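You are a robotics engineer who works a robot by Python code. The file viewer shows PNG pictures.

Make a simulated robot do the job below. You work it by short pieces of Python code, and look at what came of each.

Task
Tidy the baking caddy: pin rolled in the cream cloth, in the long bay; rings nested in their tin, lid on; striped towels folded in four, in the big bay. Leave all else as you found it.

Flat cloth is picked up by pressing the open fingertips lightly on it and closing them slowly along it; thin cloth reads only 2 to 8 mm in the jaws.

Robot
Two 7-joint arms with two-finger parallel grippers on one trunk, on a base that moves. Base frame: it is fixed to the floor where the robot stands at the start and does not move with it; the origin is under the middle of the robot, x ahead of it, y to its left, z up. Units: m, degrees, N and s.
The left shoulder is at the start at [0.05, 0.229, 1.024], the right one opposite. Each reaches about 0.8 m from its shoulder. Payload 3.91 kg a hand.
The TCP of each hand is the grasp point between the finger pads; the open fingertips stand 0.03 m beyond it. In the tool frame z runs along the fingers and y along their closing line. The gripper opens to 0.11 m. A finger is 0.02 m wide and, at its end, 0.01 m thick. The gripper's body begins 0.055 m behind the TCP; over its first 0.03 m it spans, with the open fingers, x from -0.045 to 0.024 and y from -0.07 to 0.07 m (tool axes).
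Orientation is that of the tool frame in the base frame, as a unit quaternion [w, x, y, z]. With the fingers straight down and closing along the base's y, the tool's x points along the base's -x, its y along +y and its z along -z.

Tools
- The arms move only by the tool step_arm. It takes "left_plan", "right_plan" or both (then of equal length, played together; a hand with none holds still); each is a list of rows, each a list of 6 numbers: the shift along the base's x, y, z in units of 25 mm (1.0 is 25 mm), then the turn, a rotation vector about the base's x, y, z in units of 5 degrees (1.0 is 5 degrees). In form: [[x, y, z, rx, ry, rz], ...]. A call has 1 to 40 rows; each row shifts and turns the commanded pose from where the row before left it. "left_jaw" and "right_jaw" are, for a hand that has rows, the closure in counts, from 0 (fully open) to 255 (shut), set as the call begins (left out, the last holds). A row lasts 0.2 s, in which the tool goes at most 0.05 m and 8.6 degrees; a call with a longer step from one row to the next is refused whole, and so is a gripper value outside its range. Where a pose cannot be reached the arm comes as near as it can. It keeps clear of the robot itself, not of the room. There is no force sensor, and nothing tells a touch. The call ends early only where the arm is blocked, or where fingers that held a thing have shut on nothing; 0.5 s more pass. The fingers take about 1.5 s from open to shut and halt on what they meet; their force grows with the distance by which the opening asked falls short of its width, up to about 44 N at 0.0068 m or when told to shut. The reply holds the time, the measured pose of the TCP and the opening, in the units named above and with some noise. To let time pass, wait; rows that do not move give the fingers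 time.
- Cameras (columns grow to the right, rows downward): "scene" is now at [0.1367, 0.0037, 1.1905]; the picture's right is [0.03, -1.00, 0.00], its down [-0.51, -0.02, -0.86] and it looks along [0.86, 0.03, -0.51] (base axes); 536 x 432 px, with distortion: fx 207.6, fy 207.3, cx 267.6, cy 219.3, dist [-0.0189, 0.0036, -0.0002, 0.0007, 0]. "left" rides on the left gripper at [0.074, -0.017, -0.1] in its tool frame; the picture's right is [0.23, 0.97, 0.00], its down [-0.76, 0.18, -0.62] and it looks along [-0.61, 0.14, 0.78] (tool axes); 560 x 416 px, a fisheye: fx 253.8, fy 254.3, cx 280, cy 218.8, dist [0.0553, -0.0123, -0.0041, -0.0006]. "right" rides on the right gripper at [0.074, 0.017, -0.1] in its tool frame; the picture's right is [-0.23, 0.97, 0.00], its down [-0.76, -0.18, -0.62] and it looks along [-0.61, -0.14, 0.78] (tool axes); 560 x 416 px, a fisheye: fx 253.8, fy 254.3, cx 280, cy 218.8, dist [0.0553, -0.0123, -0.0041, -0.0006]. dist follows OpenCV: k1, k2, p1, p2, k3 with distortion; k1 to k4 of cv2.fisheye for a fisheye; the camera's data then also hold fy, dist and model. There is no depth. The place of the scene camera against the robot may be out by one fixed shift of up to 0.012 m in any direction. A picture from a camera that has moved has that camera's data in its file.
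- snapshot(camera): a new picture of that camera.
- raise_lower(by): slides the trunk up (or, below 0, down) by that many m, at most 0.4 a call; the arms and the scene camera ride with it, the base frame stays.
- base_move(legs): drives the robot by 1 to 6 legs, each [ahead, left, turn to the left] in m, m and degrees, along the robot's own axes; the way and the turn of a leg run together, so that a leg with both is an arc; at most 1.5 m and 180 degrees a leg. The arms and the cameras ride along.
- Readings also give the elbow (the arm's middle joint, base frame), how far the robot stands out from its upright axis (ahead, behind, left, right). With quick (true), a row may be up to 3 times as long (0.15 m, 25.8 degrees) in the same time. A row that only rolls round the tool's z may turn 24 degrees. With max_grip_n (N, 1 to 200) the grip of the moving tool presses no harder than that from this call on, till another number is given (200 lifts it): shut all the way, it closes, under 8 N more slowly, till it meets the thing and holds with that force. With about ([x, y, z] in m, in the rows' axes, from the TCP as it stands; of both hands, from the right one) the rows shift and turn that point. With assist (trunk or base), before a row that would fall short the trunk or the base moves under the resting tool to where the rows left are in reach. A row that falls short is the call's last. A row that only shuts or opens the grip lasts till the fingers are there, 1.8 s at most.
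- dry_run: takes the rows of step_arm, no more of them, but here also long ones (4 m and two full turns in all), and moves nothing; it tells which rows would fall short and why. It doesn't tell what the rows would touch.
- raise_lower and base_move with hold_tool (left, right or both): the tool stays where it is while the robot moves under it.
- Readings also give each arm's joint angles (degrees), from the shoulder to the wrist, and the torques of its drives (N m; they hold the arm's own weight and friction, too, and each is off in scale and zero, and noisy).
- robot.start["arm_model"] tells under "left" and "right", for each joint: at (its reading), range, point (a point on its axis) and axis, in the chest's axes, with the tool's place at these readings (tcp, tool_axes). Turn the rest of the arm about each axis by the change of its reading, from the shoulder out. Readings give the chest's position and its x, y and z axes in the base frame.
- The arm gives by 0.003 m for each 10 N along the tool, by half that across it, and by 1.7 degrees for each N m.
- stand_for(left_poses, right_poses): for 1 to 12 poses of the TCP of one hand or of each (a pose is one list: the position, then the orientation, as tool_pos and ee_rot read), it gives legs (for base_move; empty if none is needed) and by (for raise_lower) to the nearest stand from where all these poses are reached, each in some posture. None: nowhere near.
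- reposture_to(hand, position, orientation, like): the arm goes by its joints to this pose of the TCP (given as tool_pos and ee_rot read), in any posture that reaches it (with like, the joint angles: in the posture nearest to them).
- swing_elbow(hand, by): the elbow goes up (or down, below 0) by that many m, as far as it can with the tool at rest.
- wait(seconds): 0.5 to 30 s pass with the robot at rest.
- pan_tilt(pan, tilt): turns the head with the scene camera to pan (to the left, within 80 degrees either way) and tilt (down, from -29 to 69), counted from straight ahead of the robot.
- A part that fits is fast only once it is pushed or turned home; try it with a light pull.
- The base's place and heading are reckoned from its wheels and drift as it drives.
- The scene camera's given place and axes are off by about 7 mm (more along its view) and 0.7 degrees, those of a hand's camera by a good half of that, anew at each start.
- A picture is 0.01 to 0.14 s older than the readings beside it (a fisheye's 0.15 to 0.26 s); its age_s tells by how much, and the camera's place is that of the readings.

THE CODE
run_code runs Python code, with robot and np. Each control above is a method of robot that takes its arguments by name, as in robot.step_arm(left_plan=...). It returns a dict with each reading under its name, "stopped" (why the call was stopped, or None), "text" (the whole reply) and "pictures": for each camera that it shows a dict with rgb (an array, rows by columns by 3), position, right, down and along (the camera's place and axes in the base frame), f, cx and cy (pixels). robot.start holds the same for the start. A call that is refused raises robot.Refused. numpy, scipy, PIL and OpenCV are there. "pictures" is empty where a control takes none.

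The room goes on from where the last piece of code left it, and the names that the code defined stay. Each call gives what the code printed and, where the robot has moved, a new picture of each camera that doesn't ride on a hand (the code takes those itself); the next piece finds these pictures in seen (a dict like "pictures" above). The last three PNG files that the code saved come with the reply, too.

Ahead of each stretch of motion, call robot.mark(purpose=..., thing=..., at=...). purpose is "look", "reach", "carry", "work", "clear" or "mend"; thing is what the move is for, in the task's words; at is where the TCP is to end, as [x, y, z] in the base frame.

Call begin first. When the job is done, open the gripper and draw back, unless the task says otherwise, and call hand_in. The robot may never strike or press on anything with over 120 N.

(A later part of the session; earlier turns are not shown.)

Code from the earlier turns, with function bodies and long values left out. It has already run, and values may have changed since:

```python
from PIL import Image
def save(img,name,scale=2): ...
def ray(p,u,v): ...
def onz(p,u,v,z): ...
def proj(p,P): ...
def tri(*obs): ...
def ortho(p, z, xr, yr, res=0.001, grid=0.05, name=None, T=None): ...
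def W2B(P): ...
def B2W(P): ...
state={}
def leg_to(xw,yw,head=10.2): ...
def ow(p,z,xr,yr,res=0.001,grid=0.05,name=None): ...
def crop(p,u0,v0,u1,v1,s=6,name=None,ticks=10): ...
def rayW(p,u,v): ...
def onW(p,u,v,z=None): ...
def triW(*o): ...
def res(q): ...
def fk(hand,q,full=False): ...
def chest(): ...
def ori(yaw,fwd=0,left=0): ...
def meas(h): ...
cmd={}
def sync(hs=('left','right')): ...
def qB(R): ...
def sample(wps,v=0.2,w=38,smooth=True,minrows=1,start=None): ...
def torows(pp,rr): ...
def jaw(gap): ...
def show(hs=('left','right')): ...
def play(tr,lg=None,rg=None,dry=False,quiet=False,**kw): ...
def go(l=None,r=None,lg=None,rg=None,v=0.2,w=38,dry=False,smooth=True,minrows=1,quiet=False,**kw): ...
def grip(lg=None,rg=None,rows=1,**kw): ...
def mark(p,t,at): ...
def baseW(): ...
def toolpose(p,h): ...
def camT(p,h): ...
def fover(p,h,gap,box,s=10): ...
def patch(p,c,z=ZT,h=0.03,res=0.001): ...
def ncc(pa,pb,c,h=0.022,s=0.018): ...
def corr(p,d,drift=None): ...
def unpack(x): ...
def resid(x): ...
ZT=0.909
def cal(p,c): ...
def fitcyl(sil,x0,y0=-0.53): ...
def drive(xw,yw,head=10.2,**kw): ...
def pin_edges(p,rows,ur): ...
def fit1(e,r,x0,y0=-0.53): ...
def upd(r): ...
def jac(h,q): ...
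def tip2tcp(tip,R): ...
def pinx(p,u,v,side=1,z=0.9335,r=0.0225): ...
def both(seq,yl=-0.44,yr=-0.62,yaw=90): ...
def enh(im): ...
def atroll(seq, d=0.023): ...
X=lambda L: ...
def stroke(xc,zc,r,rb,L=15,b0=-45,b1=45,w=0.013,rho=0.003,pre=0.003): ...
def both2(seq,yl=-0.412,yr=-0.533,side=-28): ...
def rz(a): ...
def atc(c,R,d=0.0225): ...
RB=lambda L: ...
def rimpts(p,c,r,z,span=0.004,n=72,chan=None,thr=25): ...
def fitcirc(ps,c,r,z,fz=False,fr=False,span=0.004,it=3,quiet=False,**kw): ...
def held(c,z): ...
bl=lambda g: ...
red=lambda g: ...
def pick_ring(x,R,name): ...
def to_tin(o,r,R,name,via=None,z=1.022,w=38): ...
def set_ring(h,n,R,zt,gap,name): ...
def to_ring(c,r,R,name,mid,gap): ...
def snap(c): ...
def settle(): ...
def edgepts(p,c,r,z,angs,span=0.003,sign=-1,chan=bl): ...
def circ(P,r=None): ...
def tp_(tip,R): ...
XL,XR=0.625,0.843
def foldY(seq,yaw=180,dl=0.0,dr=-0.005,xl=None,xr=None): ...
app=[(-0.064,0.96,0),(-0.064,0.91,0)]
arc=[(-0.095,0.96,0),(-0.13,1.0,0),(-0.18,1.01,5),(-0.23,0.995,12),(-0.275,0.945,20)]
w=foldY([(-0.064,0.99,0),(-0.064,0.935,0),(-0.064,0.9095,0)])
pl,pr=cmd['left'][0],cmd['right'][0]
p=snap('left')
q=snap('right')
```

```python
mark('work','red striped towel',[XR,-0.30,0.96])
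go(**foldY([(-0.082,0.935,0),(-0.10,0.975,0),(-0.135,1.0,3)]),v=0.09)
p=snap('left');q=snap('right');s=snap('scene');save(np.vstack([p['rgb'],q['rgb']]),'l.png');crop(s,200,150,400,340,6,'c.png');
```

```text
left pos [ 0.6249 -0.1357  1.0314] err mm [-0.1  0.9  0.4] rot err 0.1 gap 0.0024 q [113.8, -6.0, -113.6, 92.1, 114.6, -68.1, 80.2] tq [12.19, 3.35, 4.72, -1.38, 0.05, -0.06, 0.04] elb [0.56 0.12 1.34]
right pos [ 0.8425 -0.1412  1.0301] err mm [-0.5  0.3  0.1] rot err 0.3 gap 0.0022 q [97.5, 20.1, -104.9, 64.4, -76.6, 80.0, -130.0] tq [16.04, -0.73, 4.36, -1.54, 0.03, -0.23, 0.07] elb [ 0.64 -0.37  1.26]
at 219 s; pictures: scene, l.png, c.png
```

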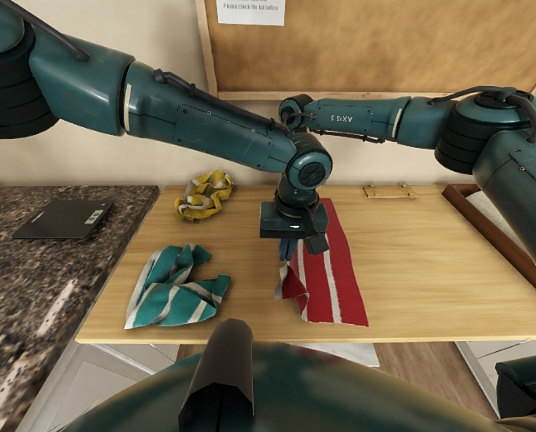

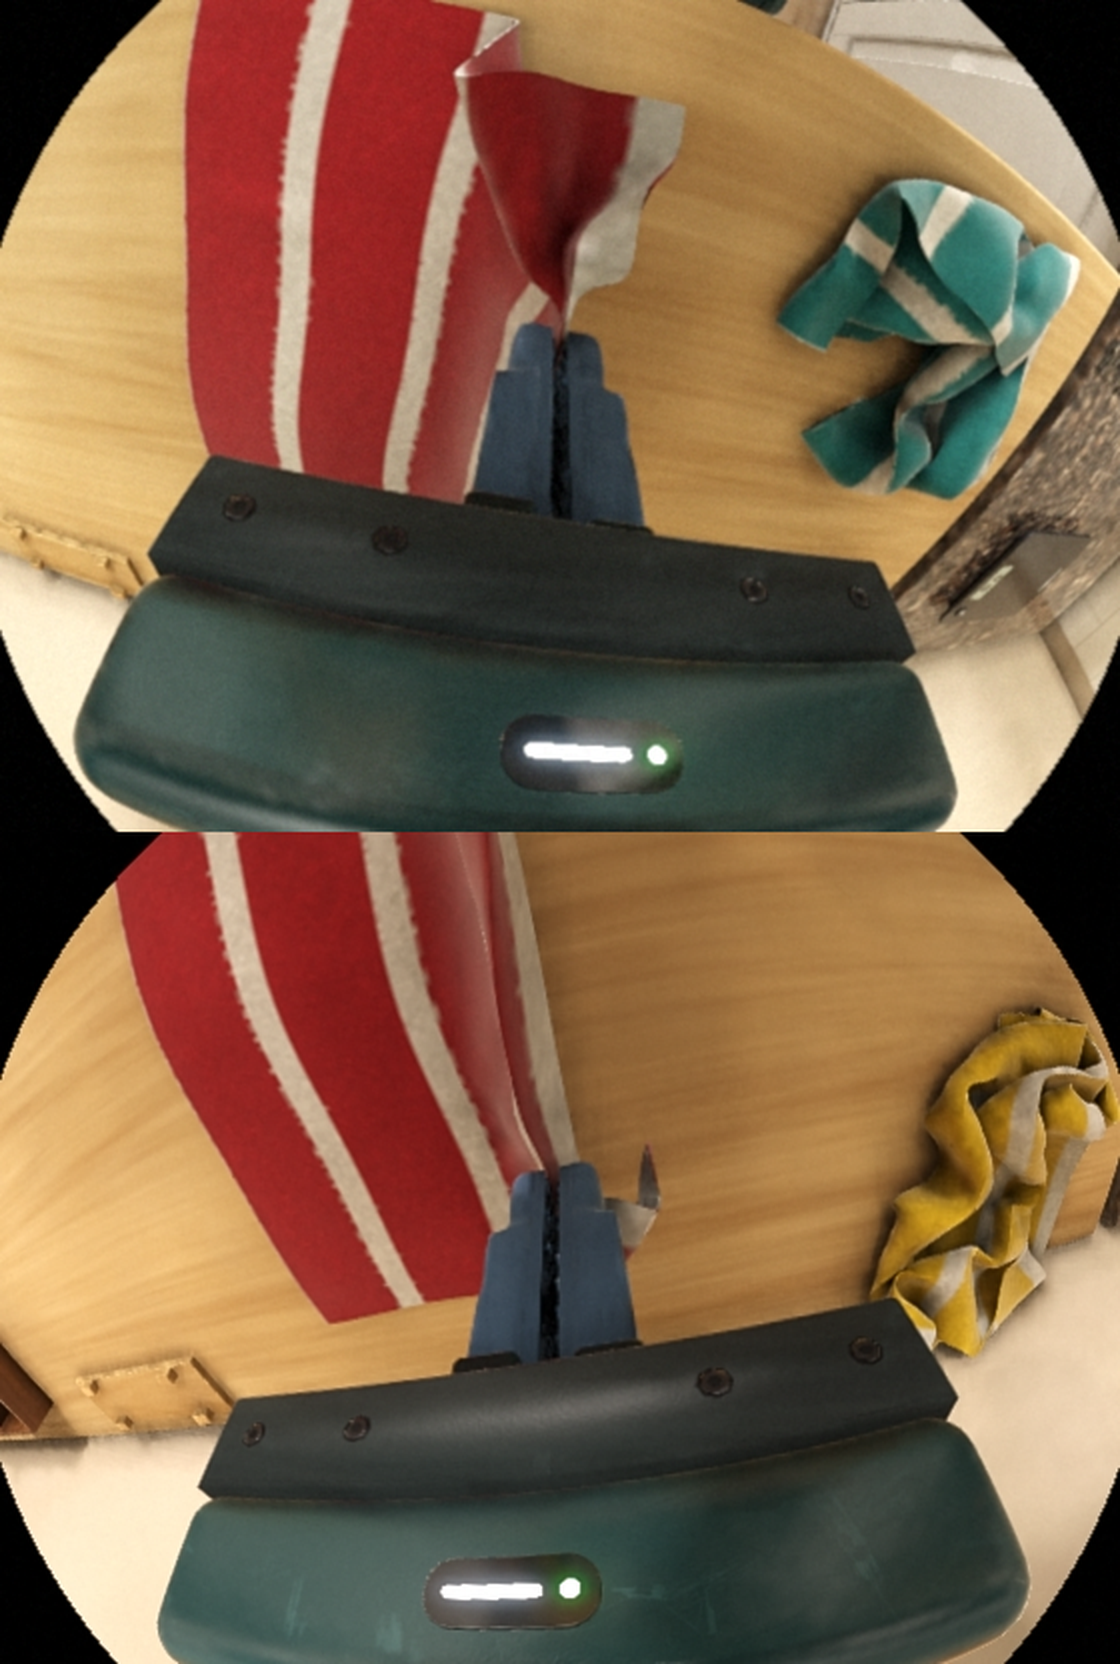

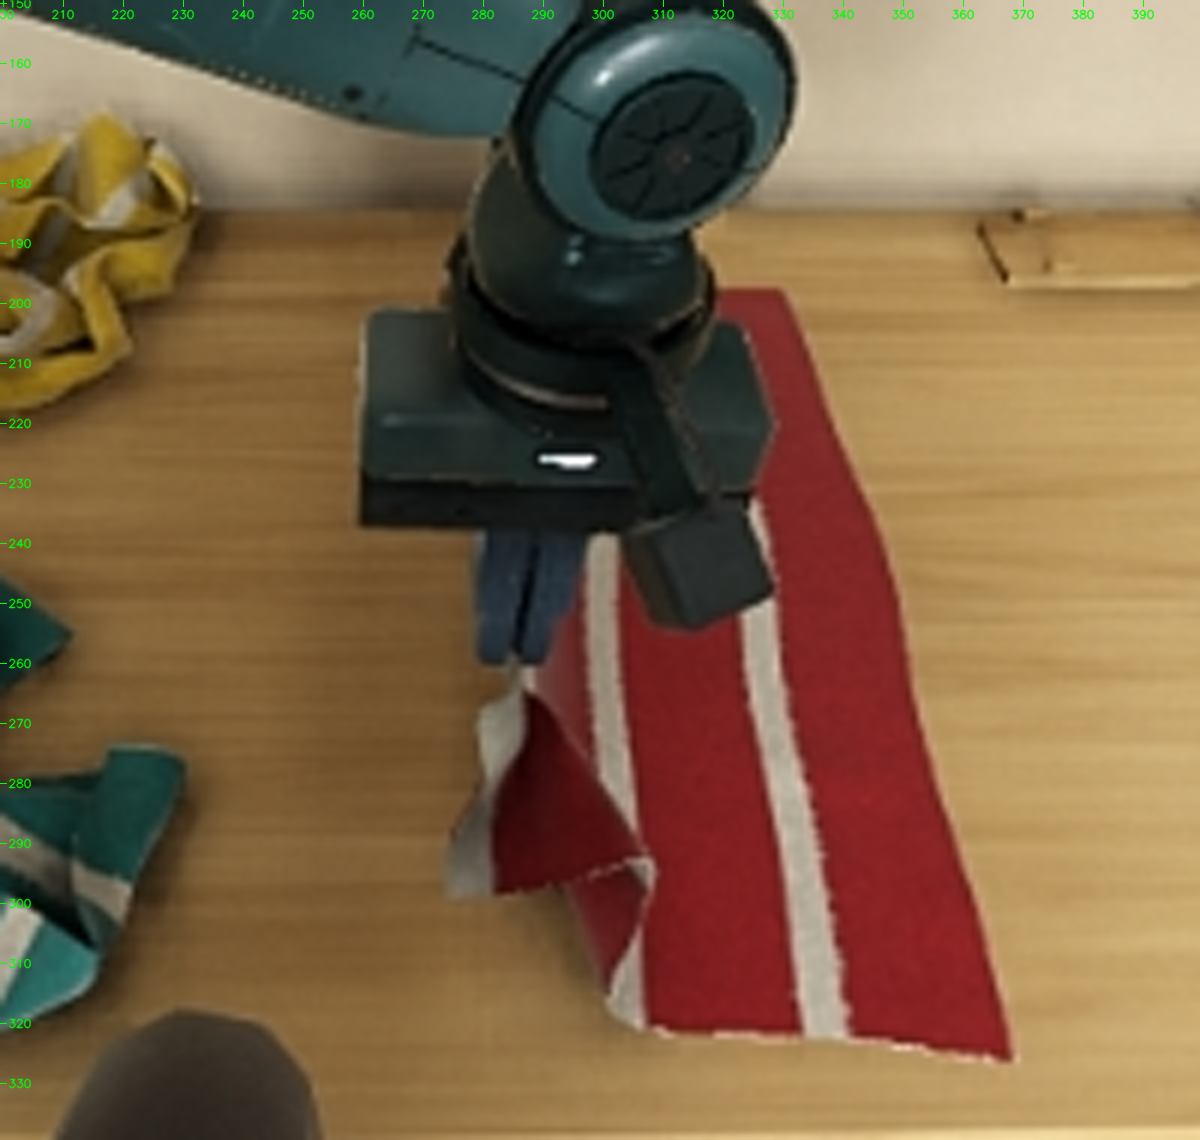

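```python
mark('mend','red striped towel',[XR,-0.068,0.942])
go(**foldY([(-0.10,0.975,0),(-0.08,0.94,0),(-0.074,0.9125,0)]),v=[0.1,0.1,0.06])
go(**foldY([(-0.060,0.9115,0)]),lg=0.034,rg=0.034,v=0.035,smooth=False)
go(l=[tp_([0.62,-0.06,0.95],ori(180)),tp_([0.59,-0.05,0.975],ori(180))],r=[tp_([0.845,-0.065,0.95],ori(180)),tp_([0.87,-0.07,0.975],ori(180,8))],v=0.1,quiet=True)
settle()
p=snap('left');q=snap('right');s=snap('scene');save(np.vstack([p['rgb'],q['rgb']]),'l.png')
Image.fromarray(np.hstack([ow(x,ZT+0.002,(0.49,1.0),(-0.35,0.05),0.0008,0.05) for x in(p,q,s)])).save('o.png')
```

```text
left pos [ 0.6255 -0.0733  0.9442] err mm [0.5 0.7 0.7] rot err 0.2 gap 0.0024 q [106.6, 2.0, -124.0, 100.5, 102.8, -55.2, 81.9] tq [12.18, 1.44, 4.16, -0.13, 0.26, -0.09, -0.04] elb [0.57 0.17 1.3 ]
right pos [ 0.8427 -0.0785  0.9427] err mm [-0.3  0.5  0.2] rot err 0.3 gap 0.0022 q [88.4, 5.6, -108.9, 49.2, -78.4, 74.4, -130.1] tq [17.11, 0.14, 3.7, -1.48, -0.27, -0.37, 0.08] elb [ 0.64 -0.29  1.21]
left pos [ 0.6248 -0.0596  0.9429] err mm [-0.2  0.4  0.4] rot err 0.3 gap 0.0344 q [106.9, 4.2, -124.8, 102.4, 101.8, -54.7, 81.6] tq [13.46, 1.3, 4.74, -0.56, 0.05, -0.1, -0.04] elb [0.57 0.18 1.3 ]
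right pos [ 0.843  -0.0646  0.9418] err mm [-0.   0.4  0.3] rot err 0.3 gap 0.0342 q [87.8, 2.9, -108.6, 45.8, -78.2, 74.9, -130.5] tq [16.56, -0.75, 3.21, -1.41, 0.05, -0.1, 0.04] elb [ 0.64 -0.27  1.2 ]
at 224 s; pictures: scene, l.png, o.png
```

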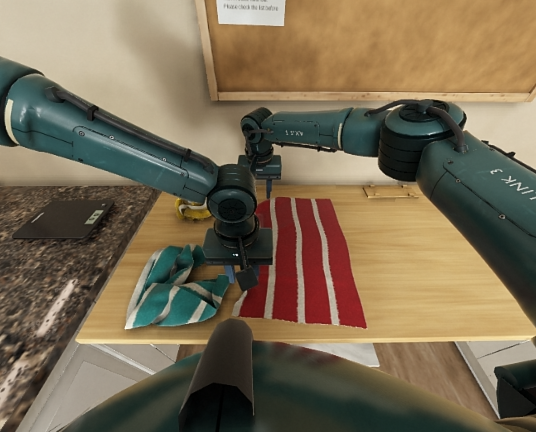

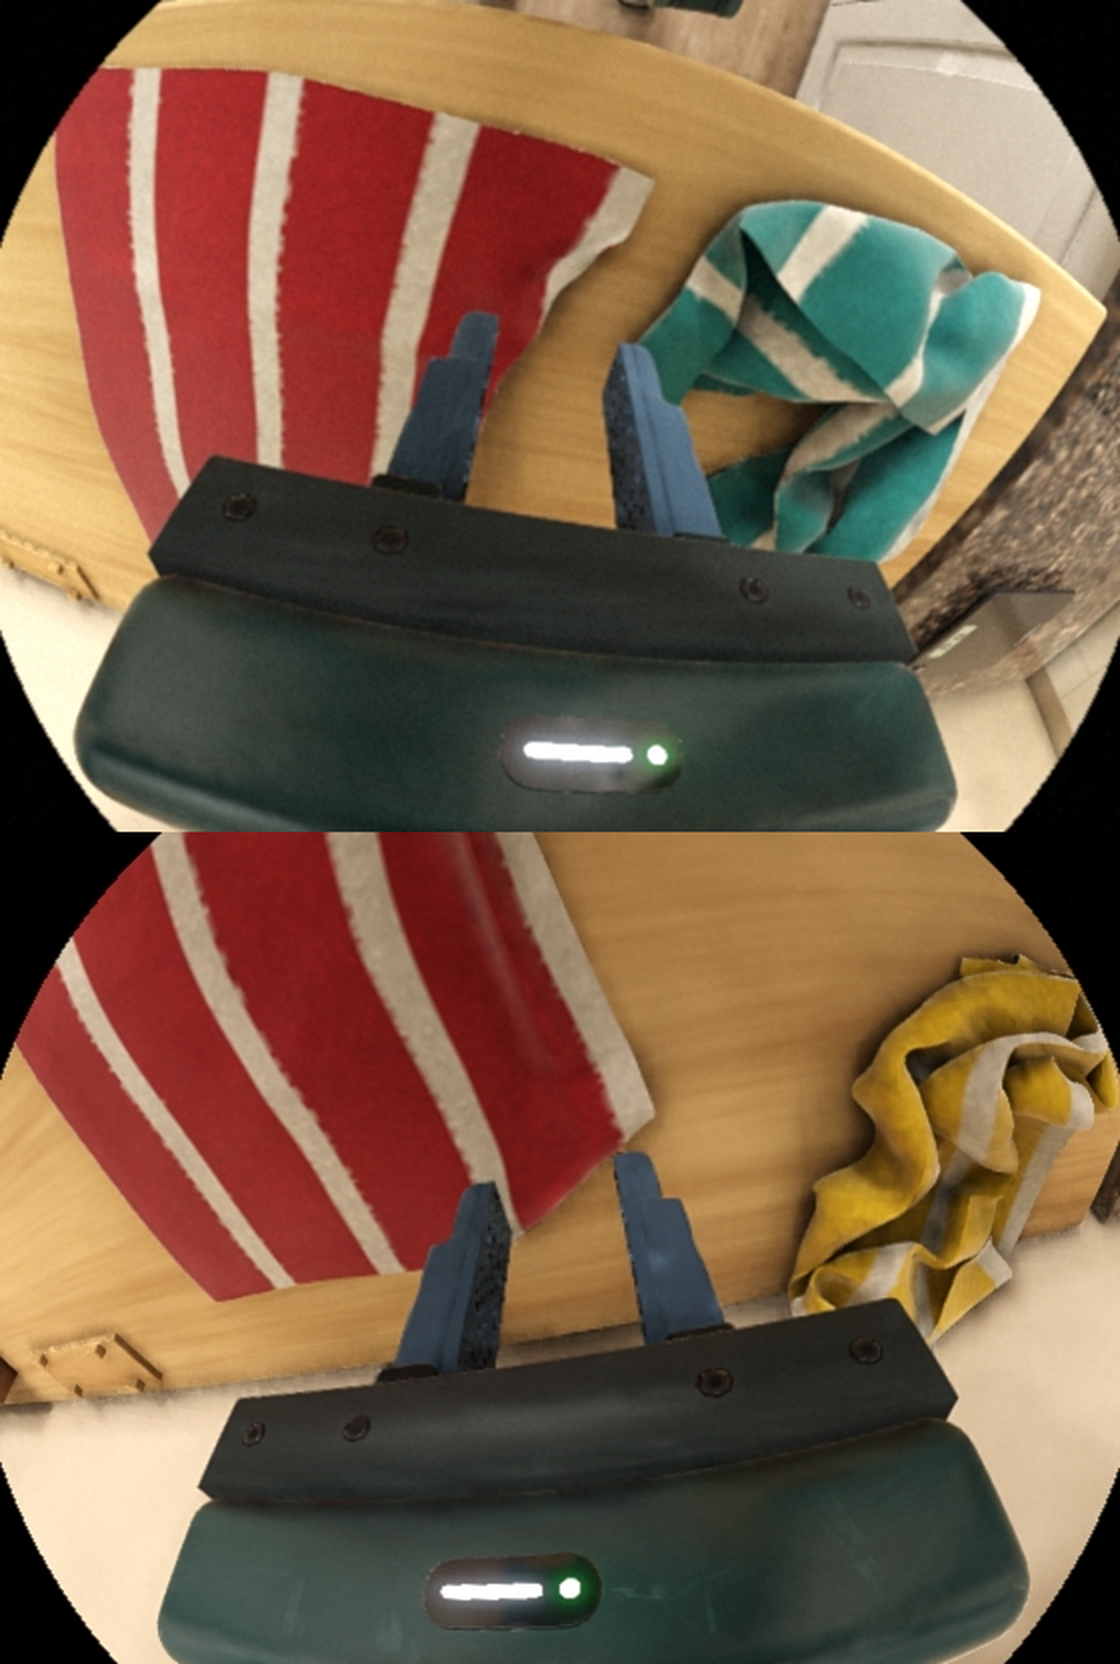

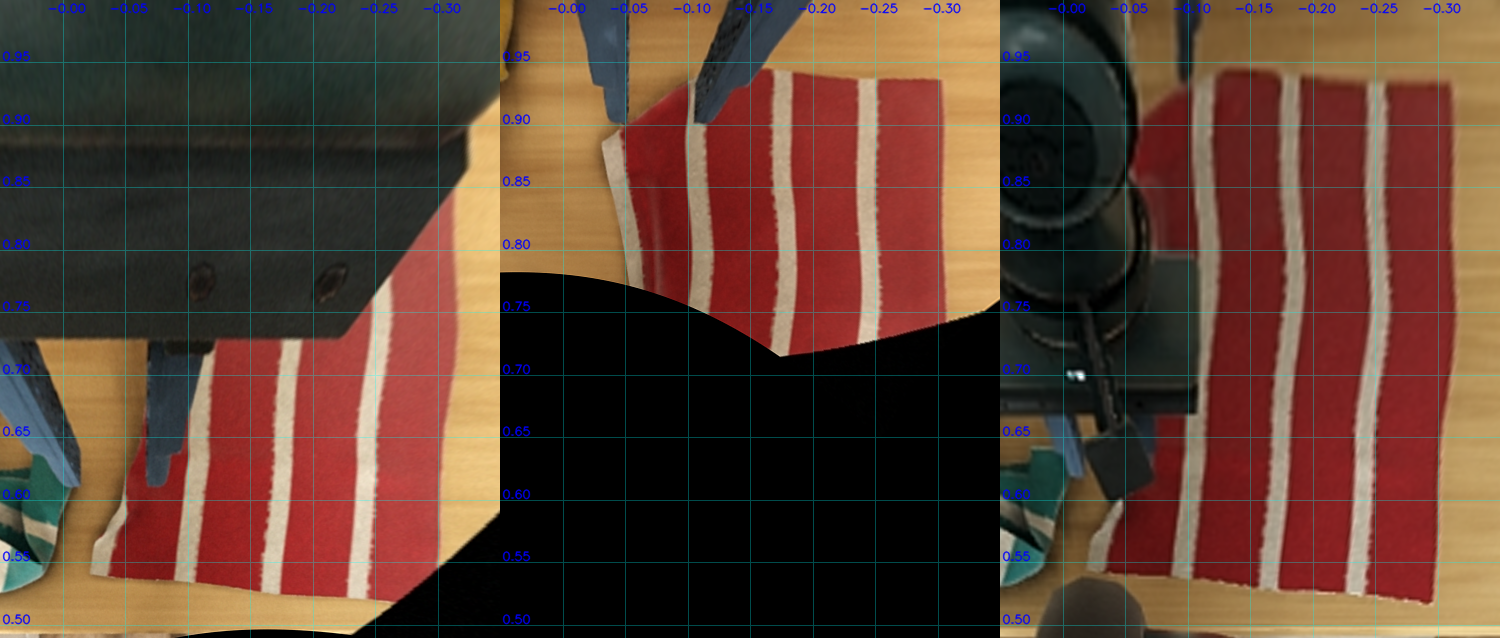

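```python
show()
ps=snap('scene'); pl=snap('left'); pr=snap('right')
save(ps['rgb'],'s.png',2); save(pl['rgb'],'l.png',2); save(pr['rgb'],'r.png',2)
print(baseW())
print(state.keys())
```

```text
left pos [ 0.5902 -0.0494  1.0054] err mm [0.2 0.6 0.4] rot err 0.3 gap 0.0344 q [115.9, 9.1, -120.2, 113.1, 106.3, -58.1, 84.9] tq [11.85, 0.84, 4.52, -0.97, 0.06, -0.09, 0.02] elb [0.55 0.2  1.35]
right pos [ 0.866  -0.0695  1.0045] err mm [ 0.2  0.5 -0.2] rot err 0.3 gap 0.0342 q [94.9, 5.7, -108.3, 51.7, -81.2, 74.2, -127.1] tq [16.63, -0.18, 3.71, -1.79, -0.01, -0.14, 0.01] elb [ 0.64 -0.29  1.24]
(array([ 0.2474, -0.098 ]), 17.8)
dict_keys(['stopped', 'time_s', 'left_tool_pos', 'left_ee_rot', 'left_finger_gap', 'left_joint angles', 'left_joint torques', 'left_elbow', 'right_tool_pos', 'right_ee_rot', 'right_finger_gap', 'right_joint angles', 'right_joint torques', 'right_elbow', 'trunk travel left (down, up)', 'robot x, y, heading', 'stands out', 'chest position', 'chest axes', 'head pan, tilt', "left joints allow a turn about the tool's z of", "right joints allow a turn about the tool's z of", 'stopped in leg 1'])
at 224 s; pictures: s.png, l.png, r.png
```

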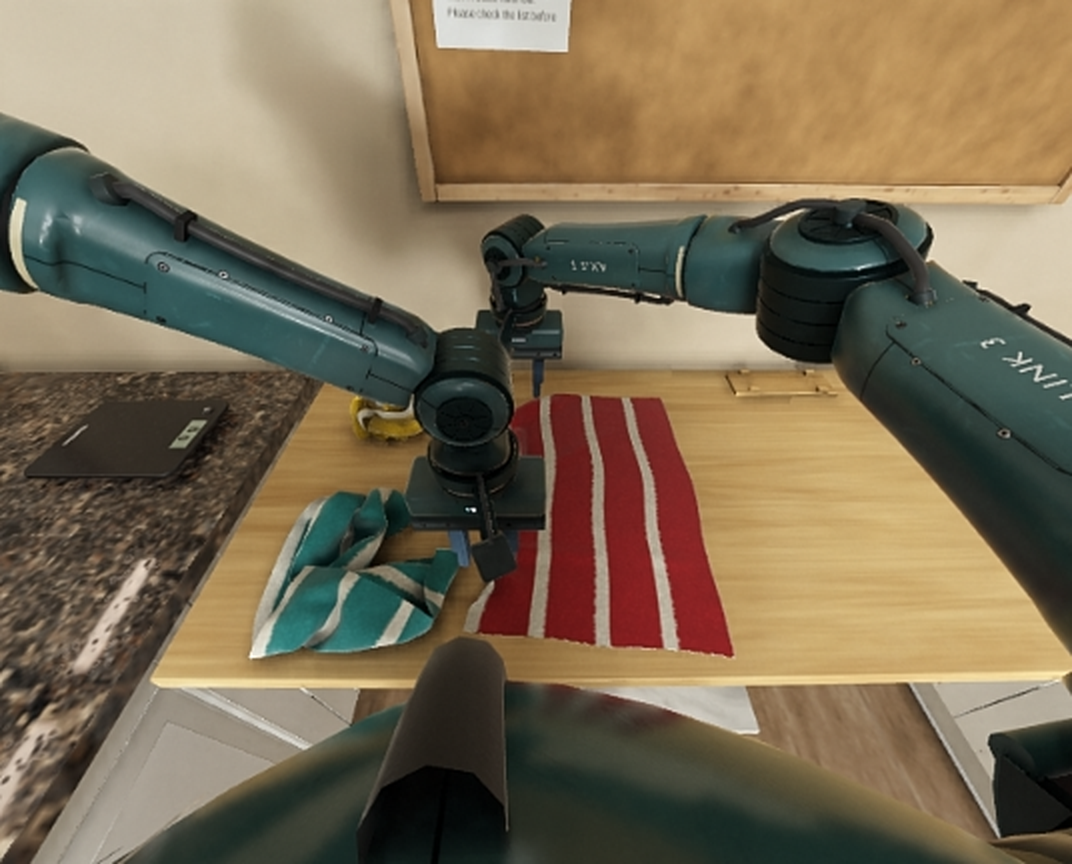

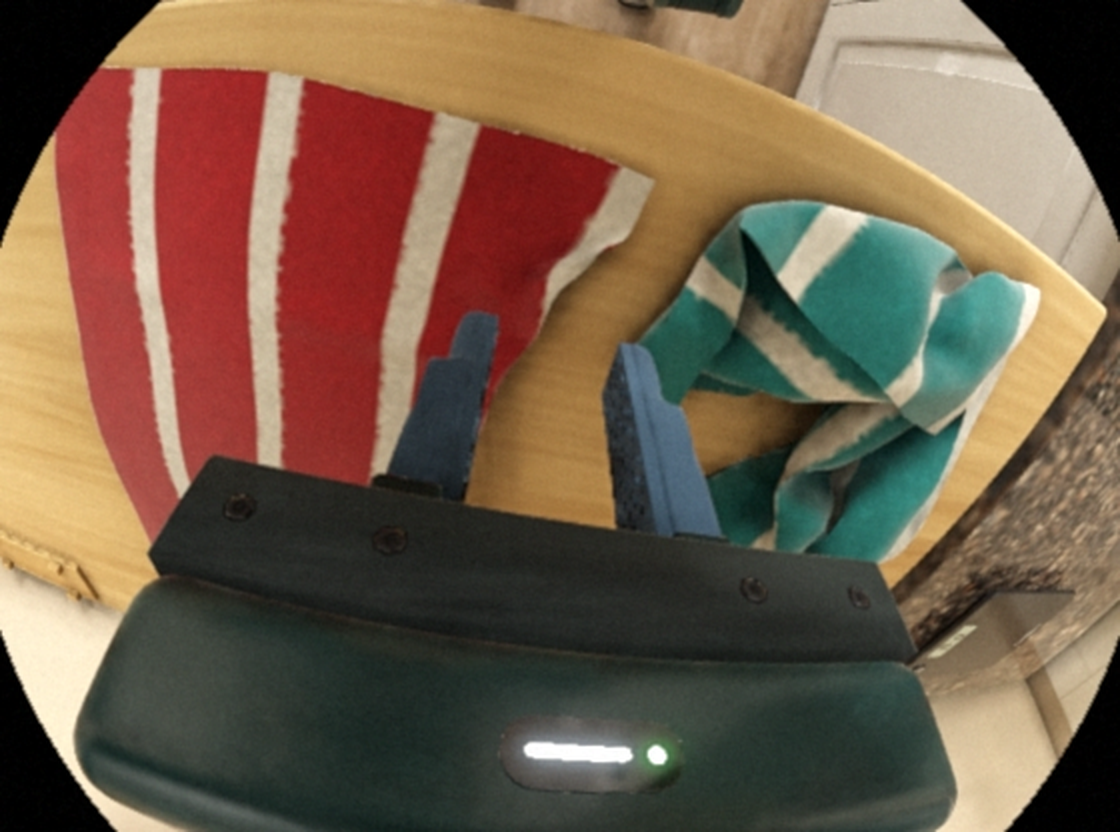

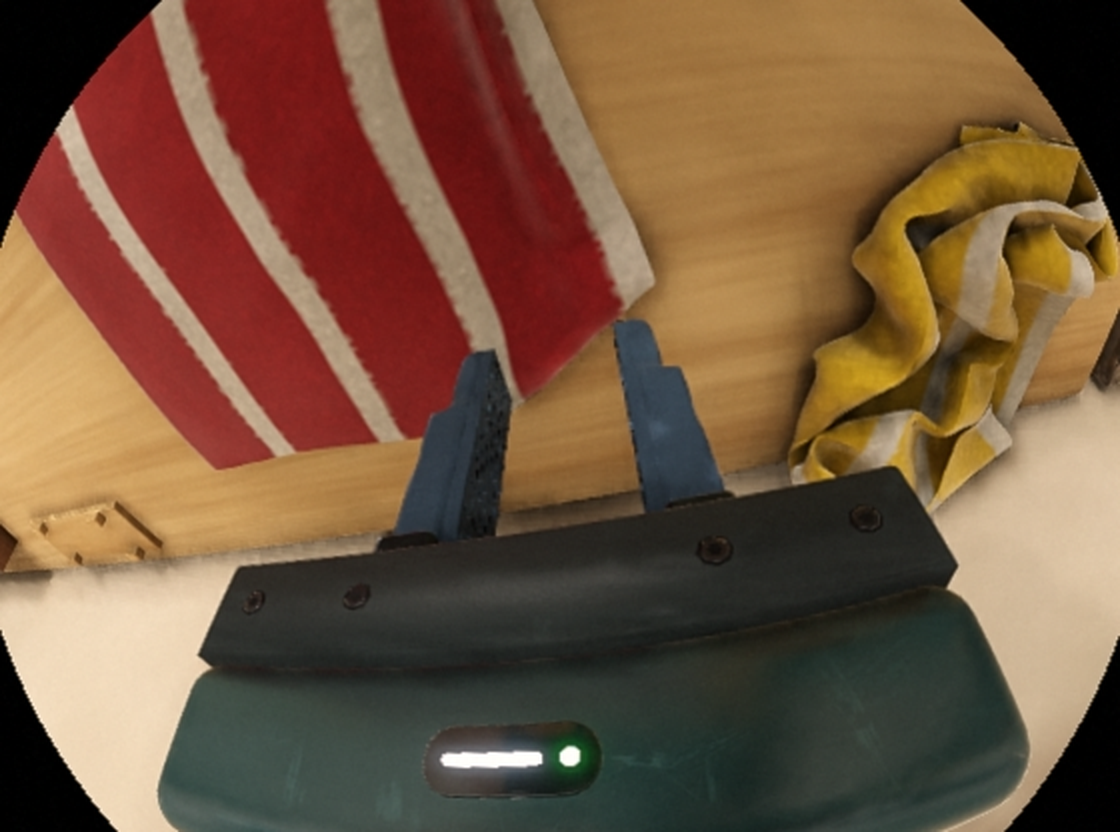

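```python
ow(pr,0.912,(0.70,1.03),(-0.35,0.10),res=0.0005,grid=0.05,name='a.png')
ow(pl,0.912,(0.48,0.80),(-0.35,0.28),res=0.0007,grid=0.05,name='b.png')
crop(pr,220,60,350,220,7,'c.png')
```

```text
at 224 s; pictures: a.png, b.png, c.png
```

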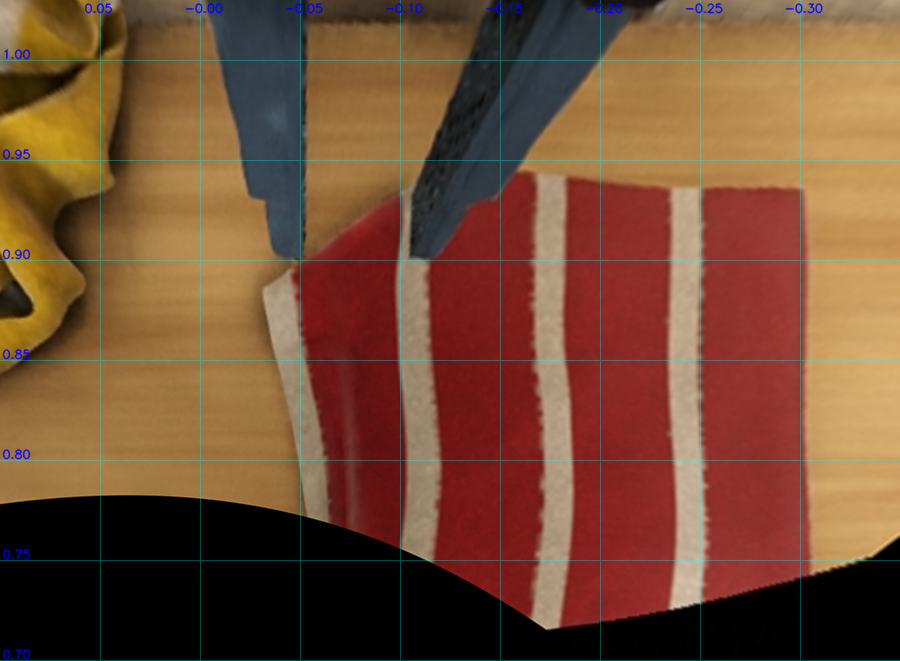

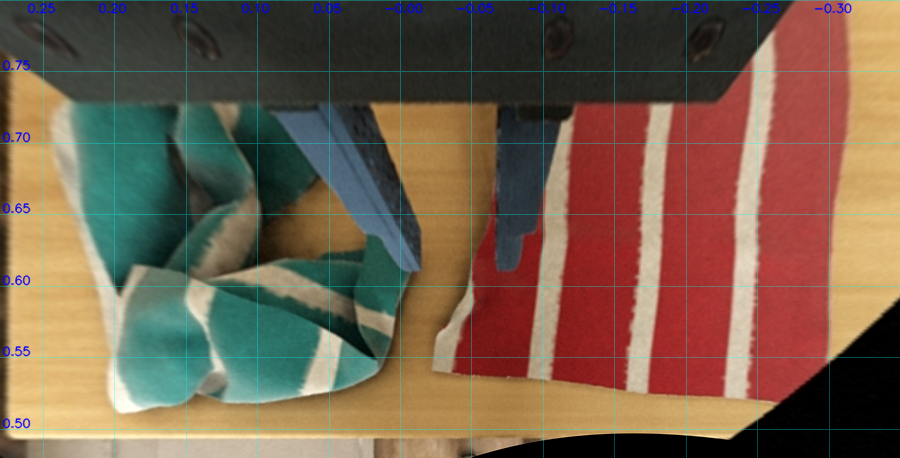

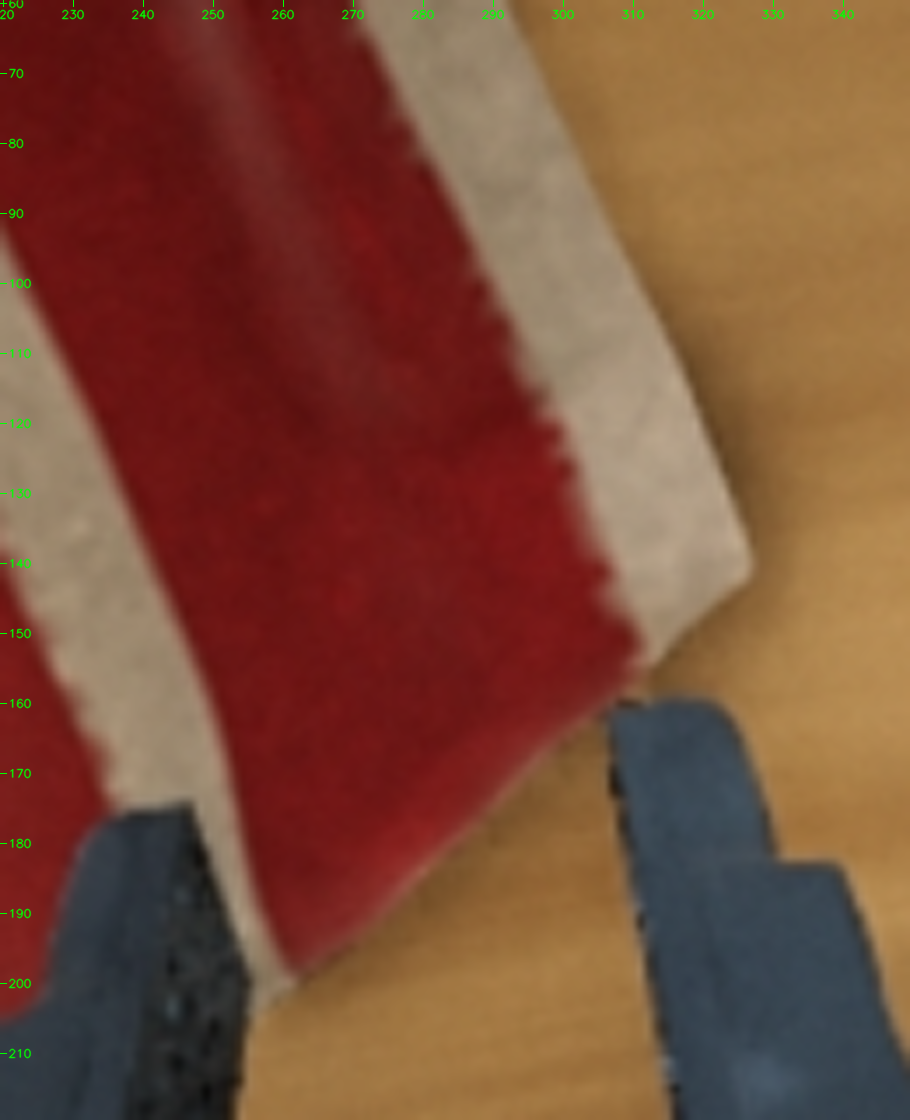

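```python
def T(x,y,z,R): return (tip2tcp(np.array([x,y,z]),R),R)
print(T(0.5,0,0.912,ori(180)))
def chk(l=None,r=None,**kw):
    d=go(l=l,r=r,dry=True,**kw)
    t=d['text']
    return 'OK' if 'every row' in t else t[:600]
RL=ori(180); 
for lean in (10,13,16):
    RR=ori(180,lean)
    l=[T(0.54,-0.159,0.94,RL),T(0.54,-0.159,0.91,RL)]
    r=[T(0.937,-0.168,0.94,RR),T(0.937,-0.168,0.91,RR)]
    print(lean,chk(l,r))
RR=ori(180,14)
for (ya,yb) in ((-0.21,-0.06),(-0.09,-0.24)):
    l=[T(0.54,-0.159,0.91,RL),T(0.54,-0.159,1.06,RL),T(0.535,ya,1.04,RL),T(0.535,yb,0.915,RL)]
    r=[T(0.937,-0.168,0.91,RR),T(0.937,-0.168,1.06,RR),T(0.932,ya,1.04,RR),T(0.932,yb,0.915,RR)]
    print(ya,yb,chk(l,r))
print(state['stands out'])
```

```text
(array([0.5  , 0.   , 0.942]), Rotation.from_matrix(array([[-1.0000000e+00,  1.2246468e-16,  0.0000000e+00],
                            [ 1.2246468e-16,  1.0000000e+00,  0.0000000e+00],
                            [ 0.0000000e+00,  0.0000000e+00, -1.0000000e+00]])))
6 rows; every row is in reach
10 OK
6 rows; every row is in reach
13 OK
6 rows; every row is in reach
16 OK
16 rows; every row is in reach
-0.21 -0.06 OK
17 rows; every row is in reach
-0.09 -0.24 OK
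[0.65, 0.3, 0.33, 0.32]
at 224 s; pictures: scene
```

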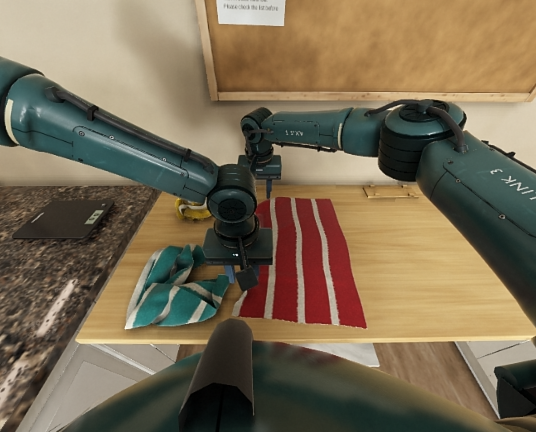

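```python
RL=ori(180); RR=ori(180,9)
mark('reach','red striped towel',T(0.539,-0.159,0.91,RL)[0])
go(l=[T(0.545,-0.15,0.955,RL),T(0.539,-0.159,0.922,RL)],r=[T(0.925,-0.16,0.955,RR),T(0.936,-0.168,0.923,RR)],lg=0.036,rg=0.036,v=0.14)
settle()
pl=snap('left'); pr=snap('right')
ow(pl,0.911,(0.48,0.62),(-0.31,0.0),res=0.0003,grid=0.02,name='a.png')
ow(pr,0.911,(0.86,1.0),(-0.32,-0.01),res=0.0003,grid=0.02,name='b.png')
show()
```

```text
left pos [ 0.5387 -0.1583  0.9518] err mm [-0.3  0.7 -0.2] rot err 0.3 gap 0.0344 q [108.5, -12.7, -118.2, 104.2, 102.3, -55.4, 100.9] tq [11.57, 2.94, 4.81, -0.56, 0.03, -0.05, 0.02] elb [0.57 0.09 1.31]
right pos [ 0.9315 -0.1673  0.9527] err mm [0.2 0.7 0.1] rot err 0.3 gap 0.0342 q [86.8, 8.7, -107.4, 33.5, -81.2, 69.9, -147.3] tq [18.2, 0.16, 2.24, -0.85, -0.07, -0.24, 0.1] elb [ 0.64 -0.31  1.2 ]
left pos [ 0.5387 -0.1584  0.952 ] err mm [-0.3  0.6 -0. ] rot err 0.3 gap 0.0344 q [108.5, -12.7, -118.2, 104.2, 102.3, -55.4, 100.9] tq [11.5, 2.93, 4.72, -0.76, 0.1, -0.04, 0.01] elb [0.57 0.09 1.31]
right pos [ 0.9314 -0.1675  0.953 ] err mm [0.1 0.5 0.4] rot err 0.3 gap 0.0342 q [86.8, 8.7, -107.5, 33.5, -81.3, 69.9, -147.2] tq [17.87, 0.35, 2.55, -1.26, 0.02, -0.17, 0.05] elb [ 0.64 -0.31  1.2 ]
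at 226 s; pictures: scene, a.png, b.png
```

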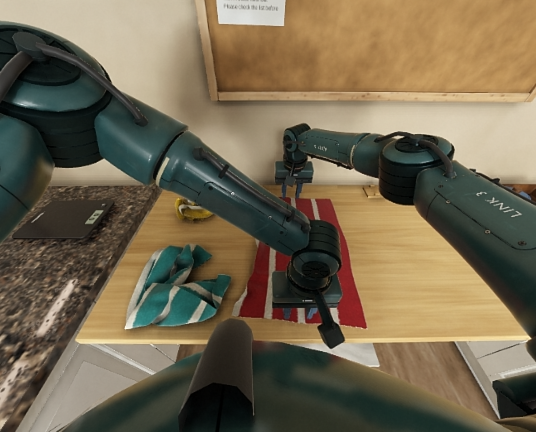

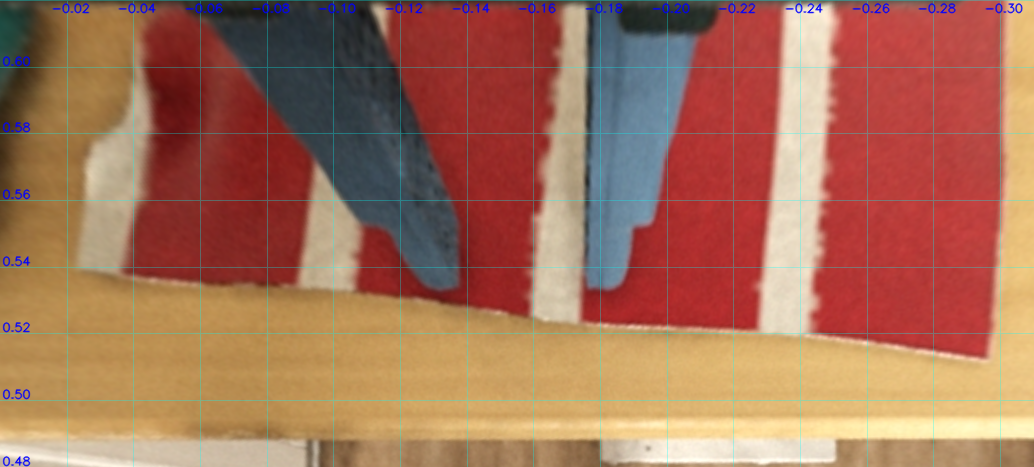

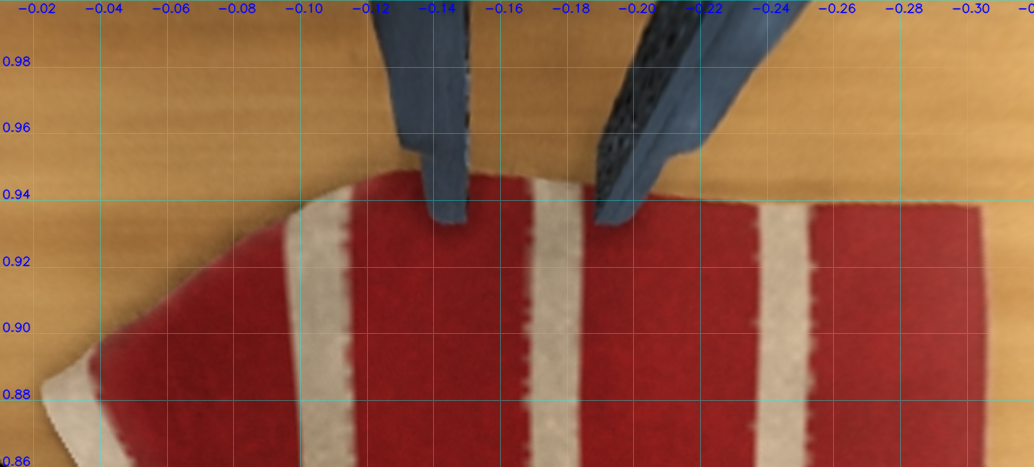

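```python
go(l=[T(0.538,-0.160,0.9088,RL)],r=[T(0.938,-0.169,0.9104,RR)],v=0.04)
grip(lg=0,rg=0,rows=1,max_grip_n=7.5)
show()
print(state['time_s'])
```

```text
left pos [ 0.5383 -0.1588  0.9415] err mm [0.3 1.2 2.7] rot err 0.3 gap 0.0344 q [104.8, -11.9, -117.6, 103.7, 98.4, -57.4, 102.2] tq [8.35, 0.05, 2.95, 0.09, 0.1, 0.26, 0.06] elb [0.57 0.09 1.29]
right pos [ 0.9329 -0.1686  0.9429] err mm [-0.4  0.4  2.9] rot err 0.3 gap 0.0342 q [85.4, 7.5, -107.3, 30.7, -81.2, 69.3, -148.8] tq [16.12, -1.13, 2.14, -1.3, -0.01, -0.31, -0.04] elb [ 0.64 -0.3   1.19]
left pos [ 0.5381 -0.1594  0.9413] err mm [0.1 0.6 2.5] rot err 0.3 gap 0.0028 q [104.6, -11.7, -117.5, 103.8, 98.1, -57.2, 102.2] tq [9.69, 0.52, 2.85, -0.36, 0.04, -0.02, -0.03] elb [0.57 0.09 1.29]
right pos [ 0.9327 -0.1679  0.9427] err mm [-0.6  1.1  2.7] rot err 0.5 gap 0.0022 q [85.6, 8.0, -107.5, 31.8, -81.5, 68.8, -148.1] tq [14.89, -0.15, 1.66, -0.92, 0.08, 0.0, 0.04] elb [ 0.64 -0.3   1.19]
left pos [ 0.5381 -0.1594  0.9413] err mm [0.1 0.6 2.5] rot err 0.3 gap 0.0028 q [104.6, -11.7, -117.5, 103.8, 98.1, -57.2, 102.2] tq [9.69, 0.52, 2.85, -0.36, 0.04, -0.02, -0.03] elb [0.57 0.09 1.29]
right pos [ 0.9327 -0.1679  0.9427] err mm [-0.6  1.1  2.7] rot err 0.5 gap 0.0022 q [85.6, 8.0, -107.5, 31.8, -81.5, 68.8, -148.1] tq [14.89, -0.15, 1.66, -0.92, 0.08, 0.0, 0.04] elb [ 0.64 -0.3   1.19]
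229.7
at 230 s; pictures: scene
```

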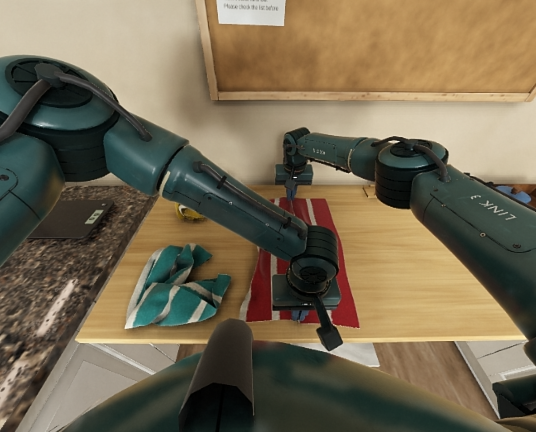

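```python
RR=ori(180,12)
mark('work','red striped towel',T(0.537,-0.205,1.06,RL)[0])
go(l=[T(0.537,-0.163,0.96,RL),T(0.536,-0.205,1.065,RL)],r=[T(0.939,-0.168,0.96,RR),T(0.939,-0.205,1.066,RR)],lg=0,rg=0,v=0.15,max_grip_n=25)
settle()
pl=snap('left'); pr=snap('right'); ps=snap('scene')
save(pl['rgb'],'l.png',2); save(pr['rgb'],'r.png',2); crop(ps,200,140,400,360,4,'c.png')
```

```text
left pos [ 0.5363 -0.2036  1.0945] err mm [ 0.3  1.4 -0.5] rot err 0.2 gap 0.0024 q [116.8, -11.9, -98.0, 96.9, 115.5, -74.4, 95.6] tq [10.49, 3.87, 5.25, -2.01, 0.14, -0.09, 0.04] elb [0.55 0.09 1.36]
right pos [ 0.9334 -0.2049  1.096 ] err mm [0.6 0.1 0.7] rot err 0.3 gap 0.0024 q [101.7, 18.1, -105.3, 46.1, -80.7, 79.7, -145.5] tq [17.31, -1.04, 3.95, -1.57, -0.03, -0.21, 0.0] elb [ 0.64 -0.36  1.28]
at 233 s; pictures: scene, l.png, r.png, c.png
```

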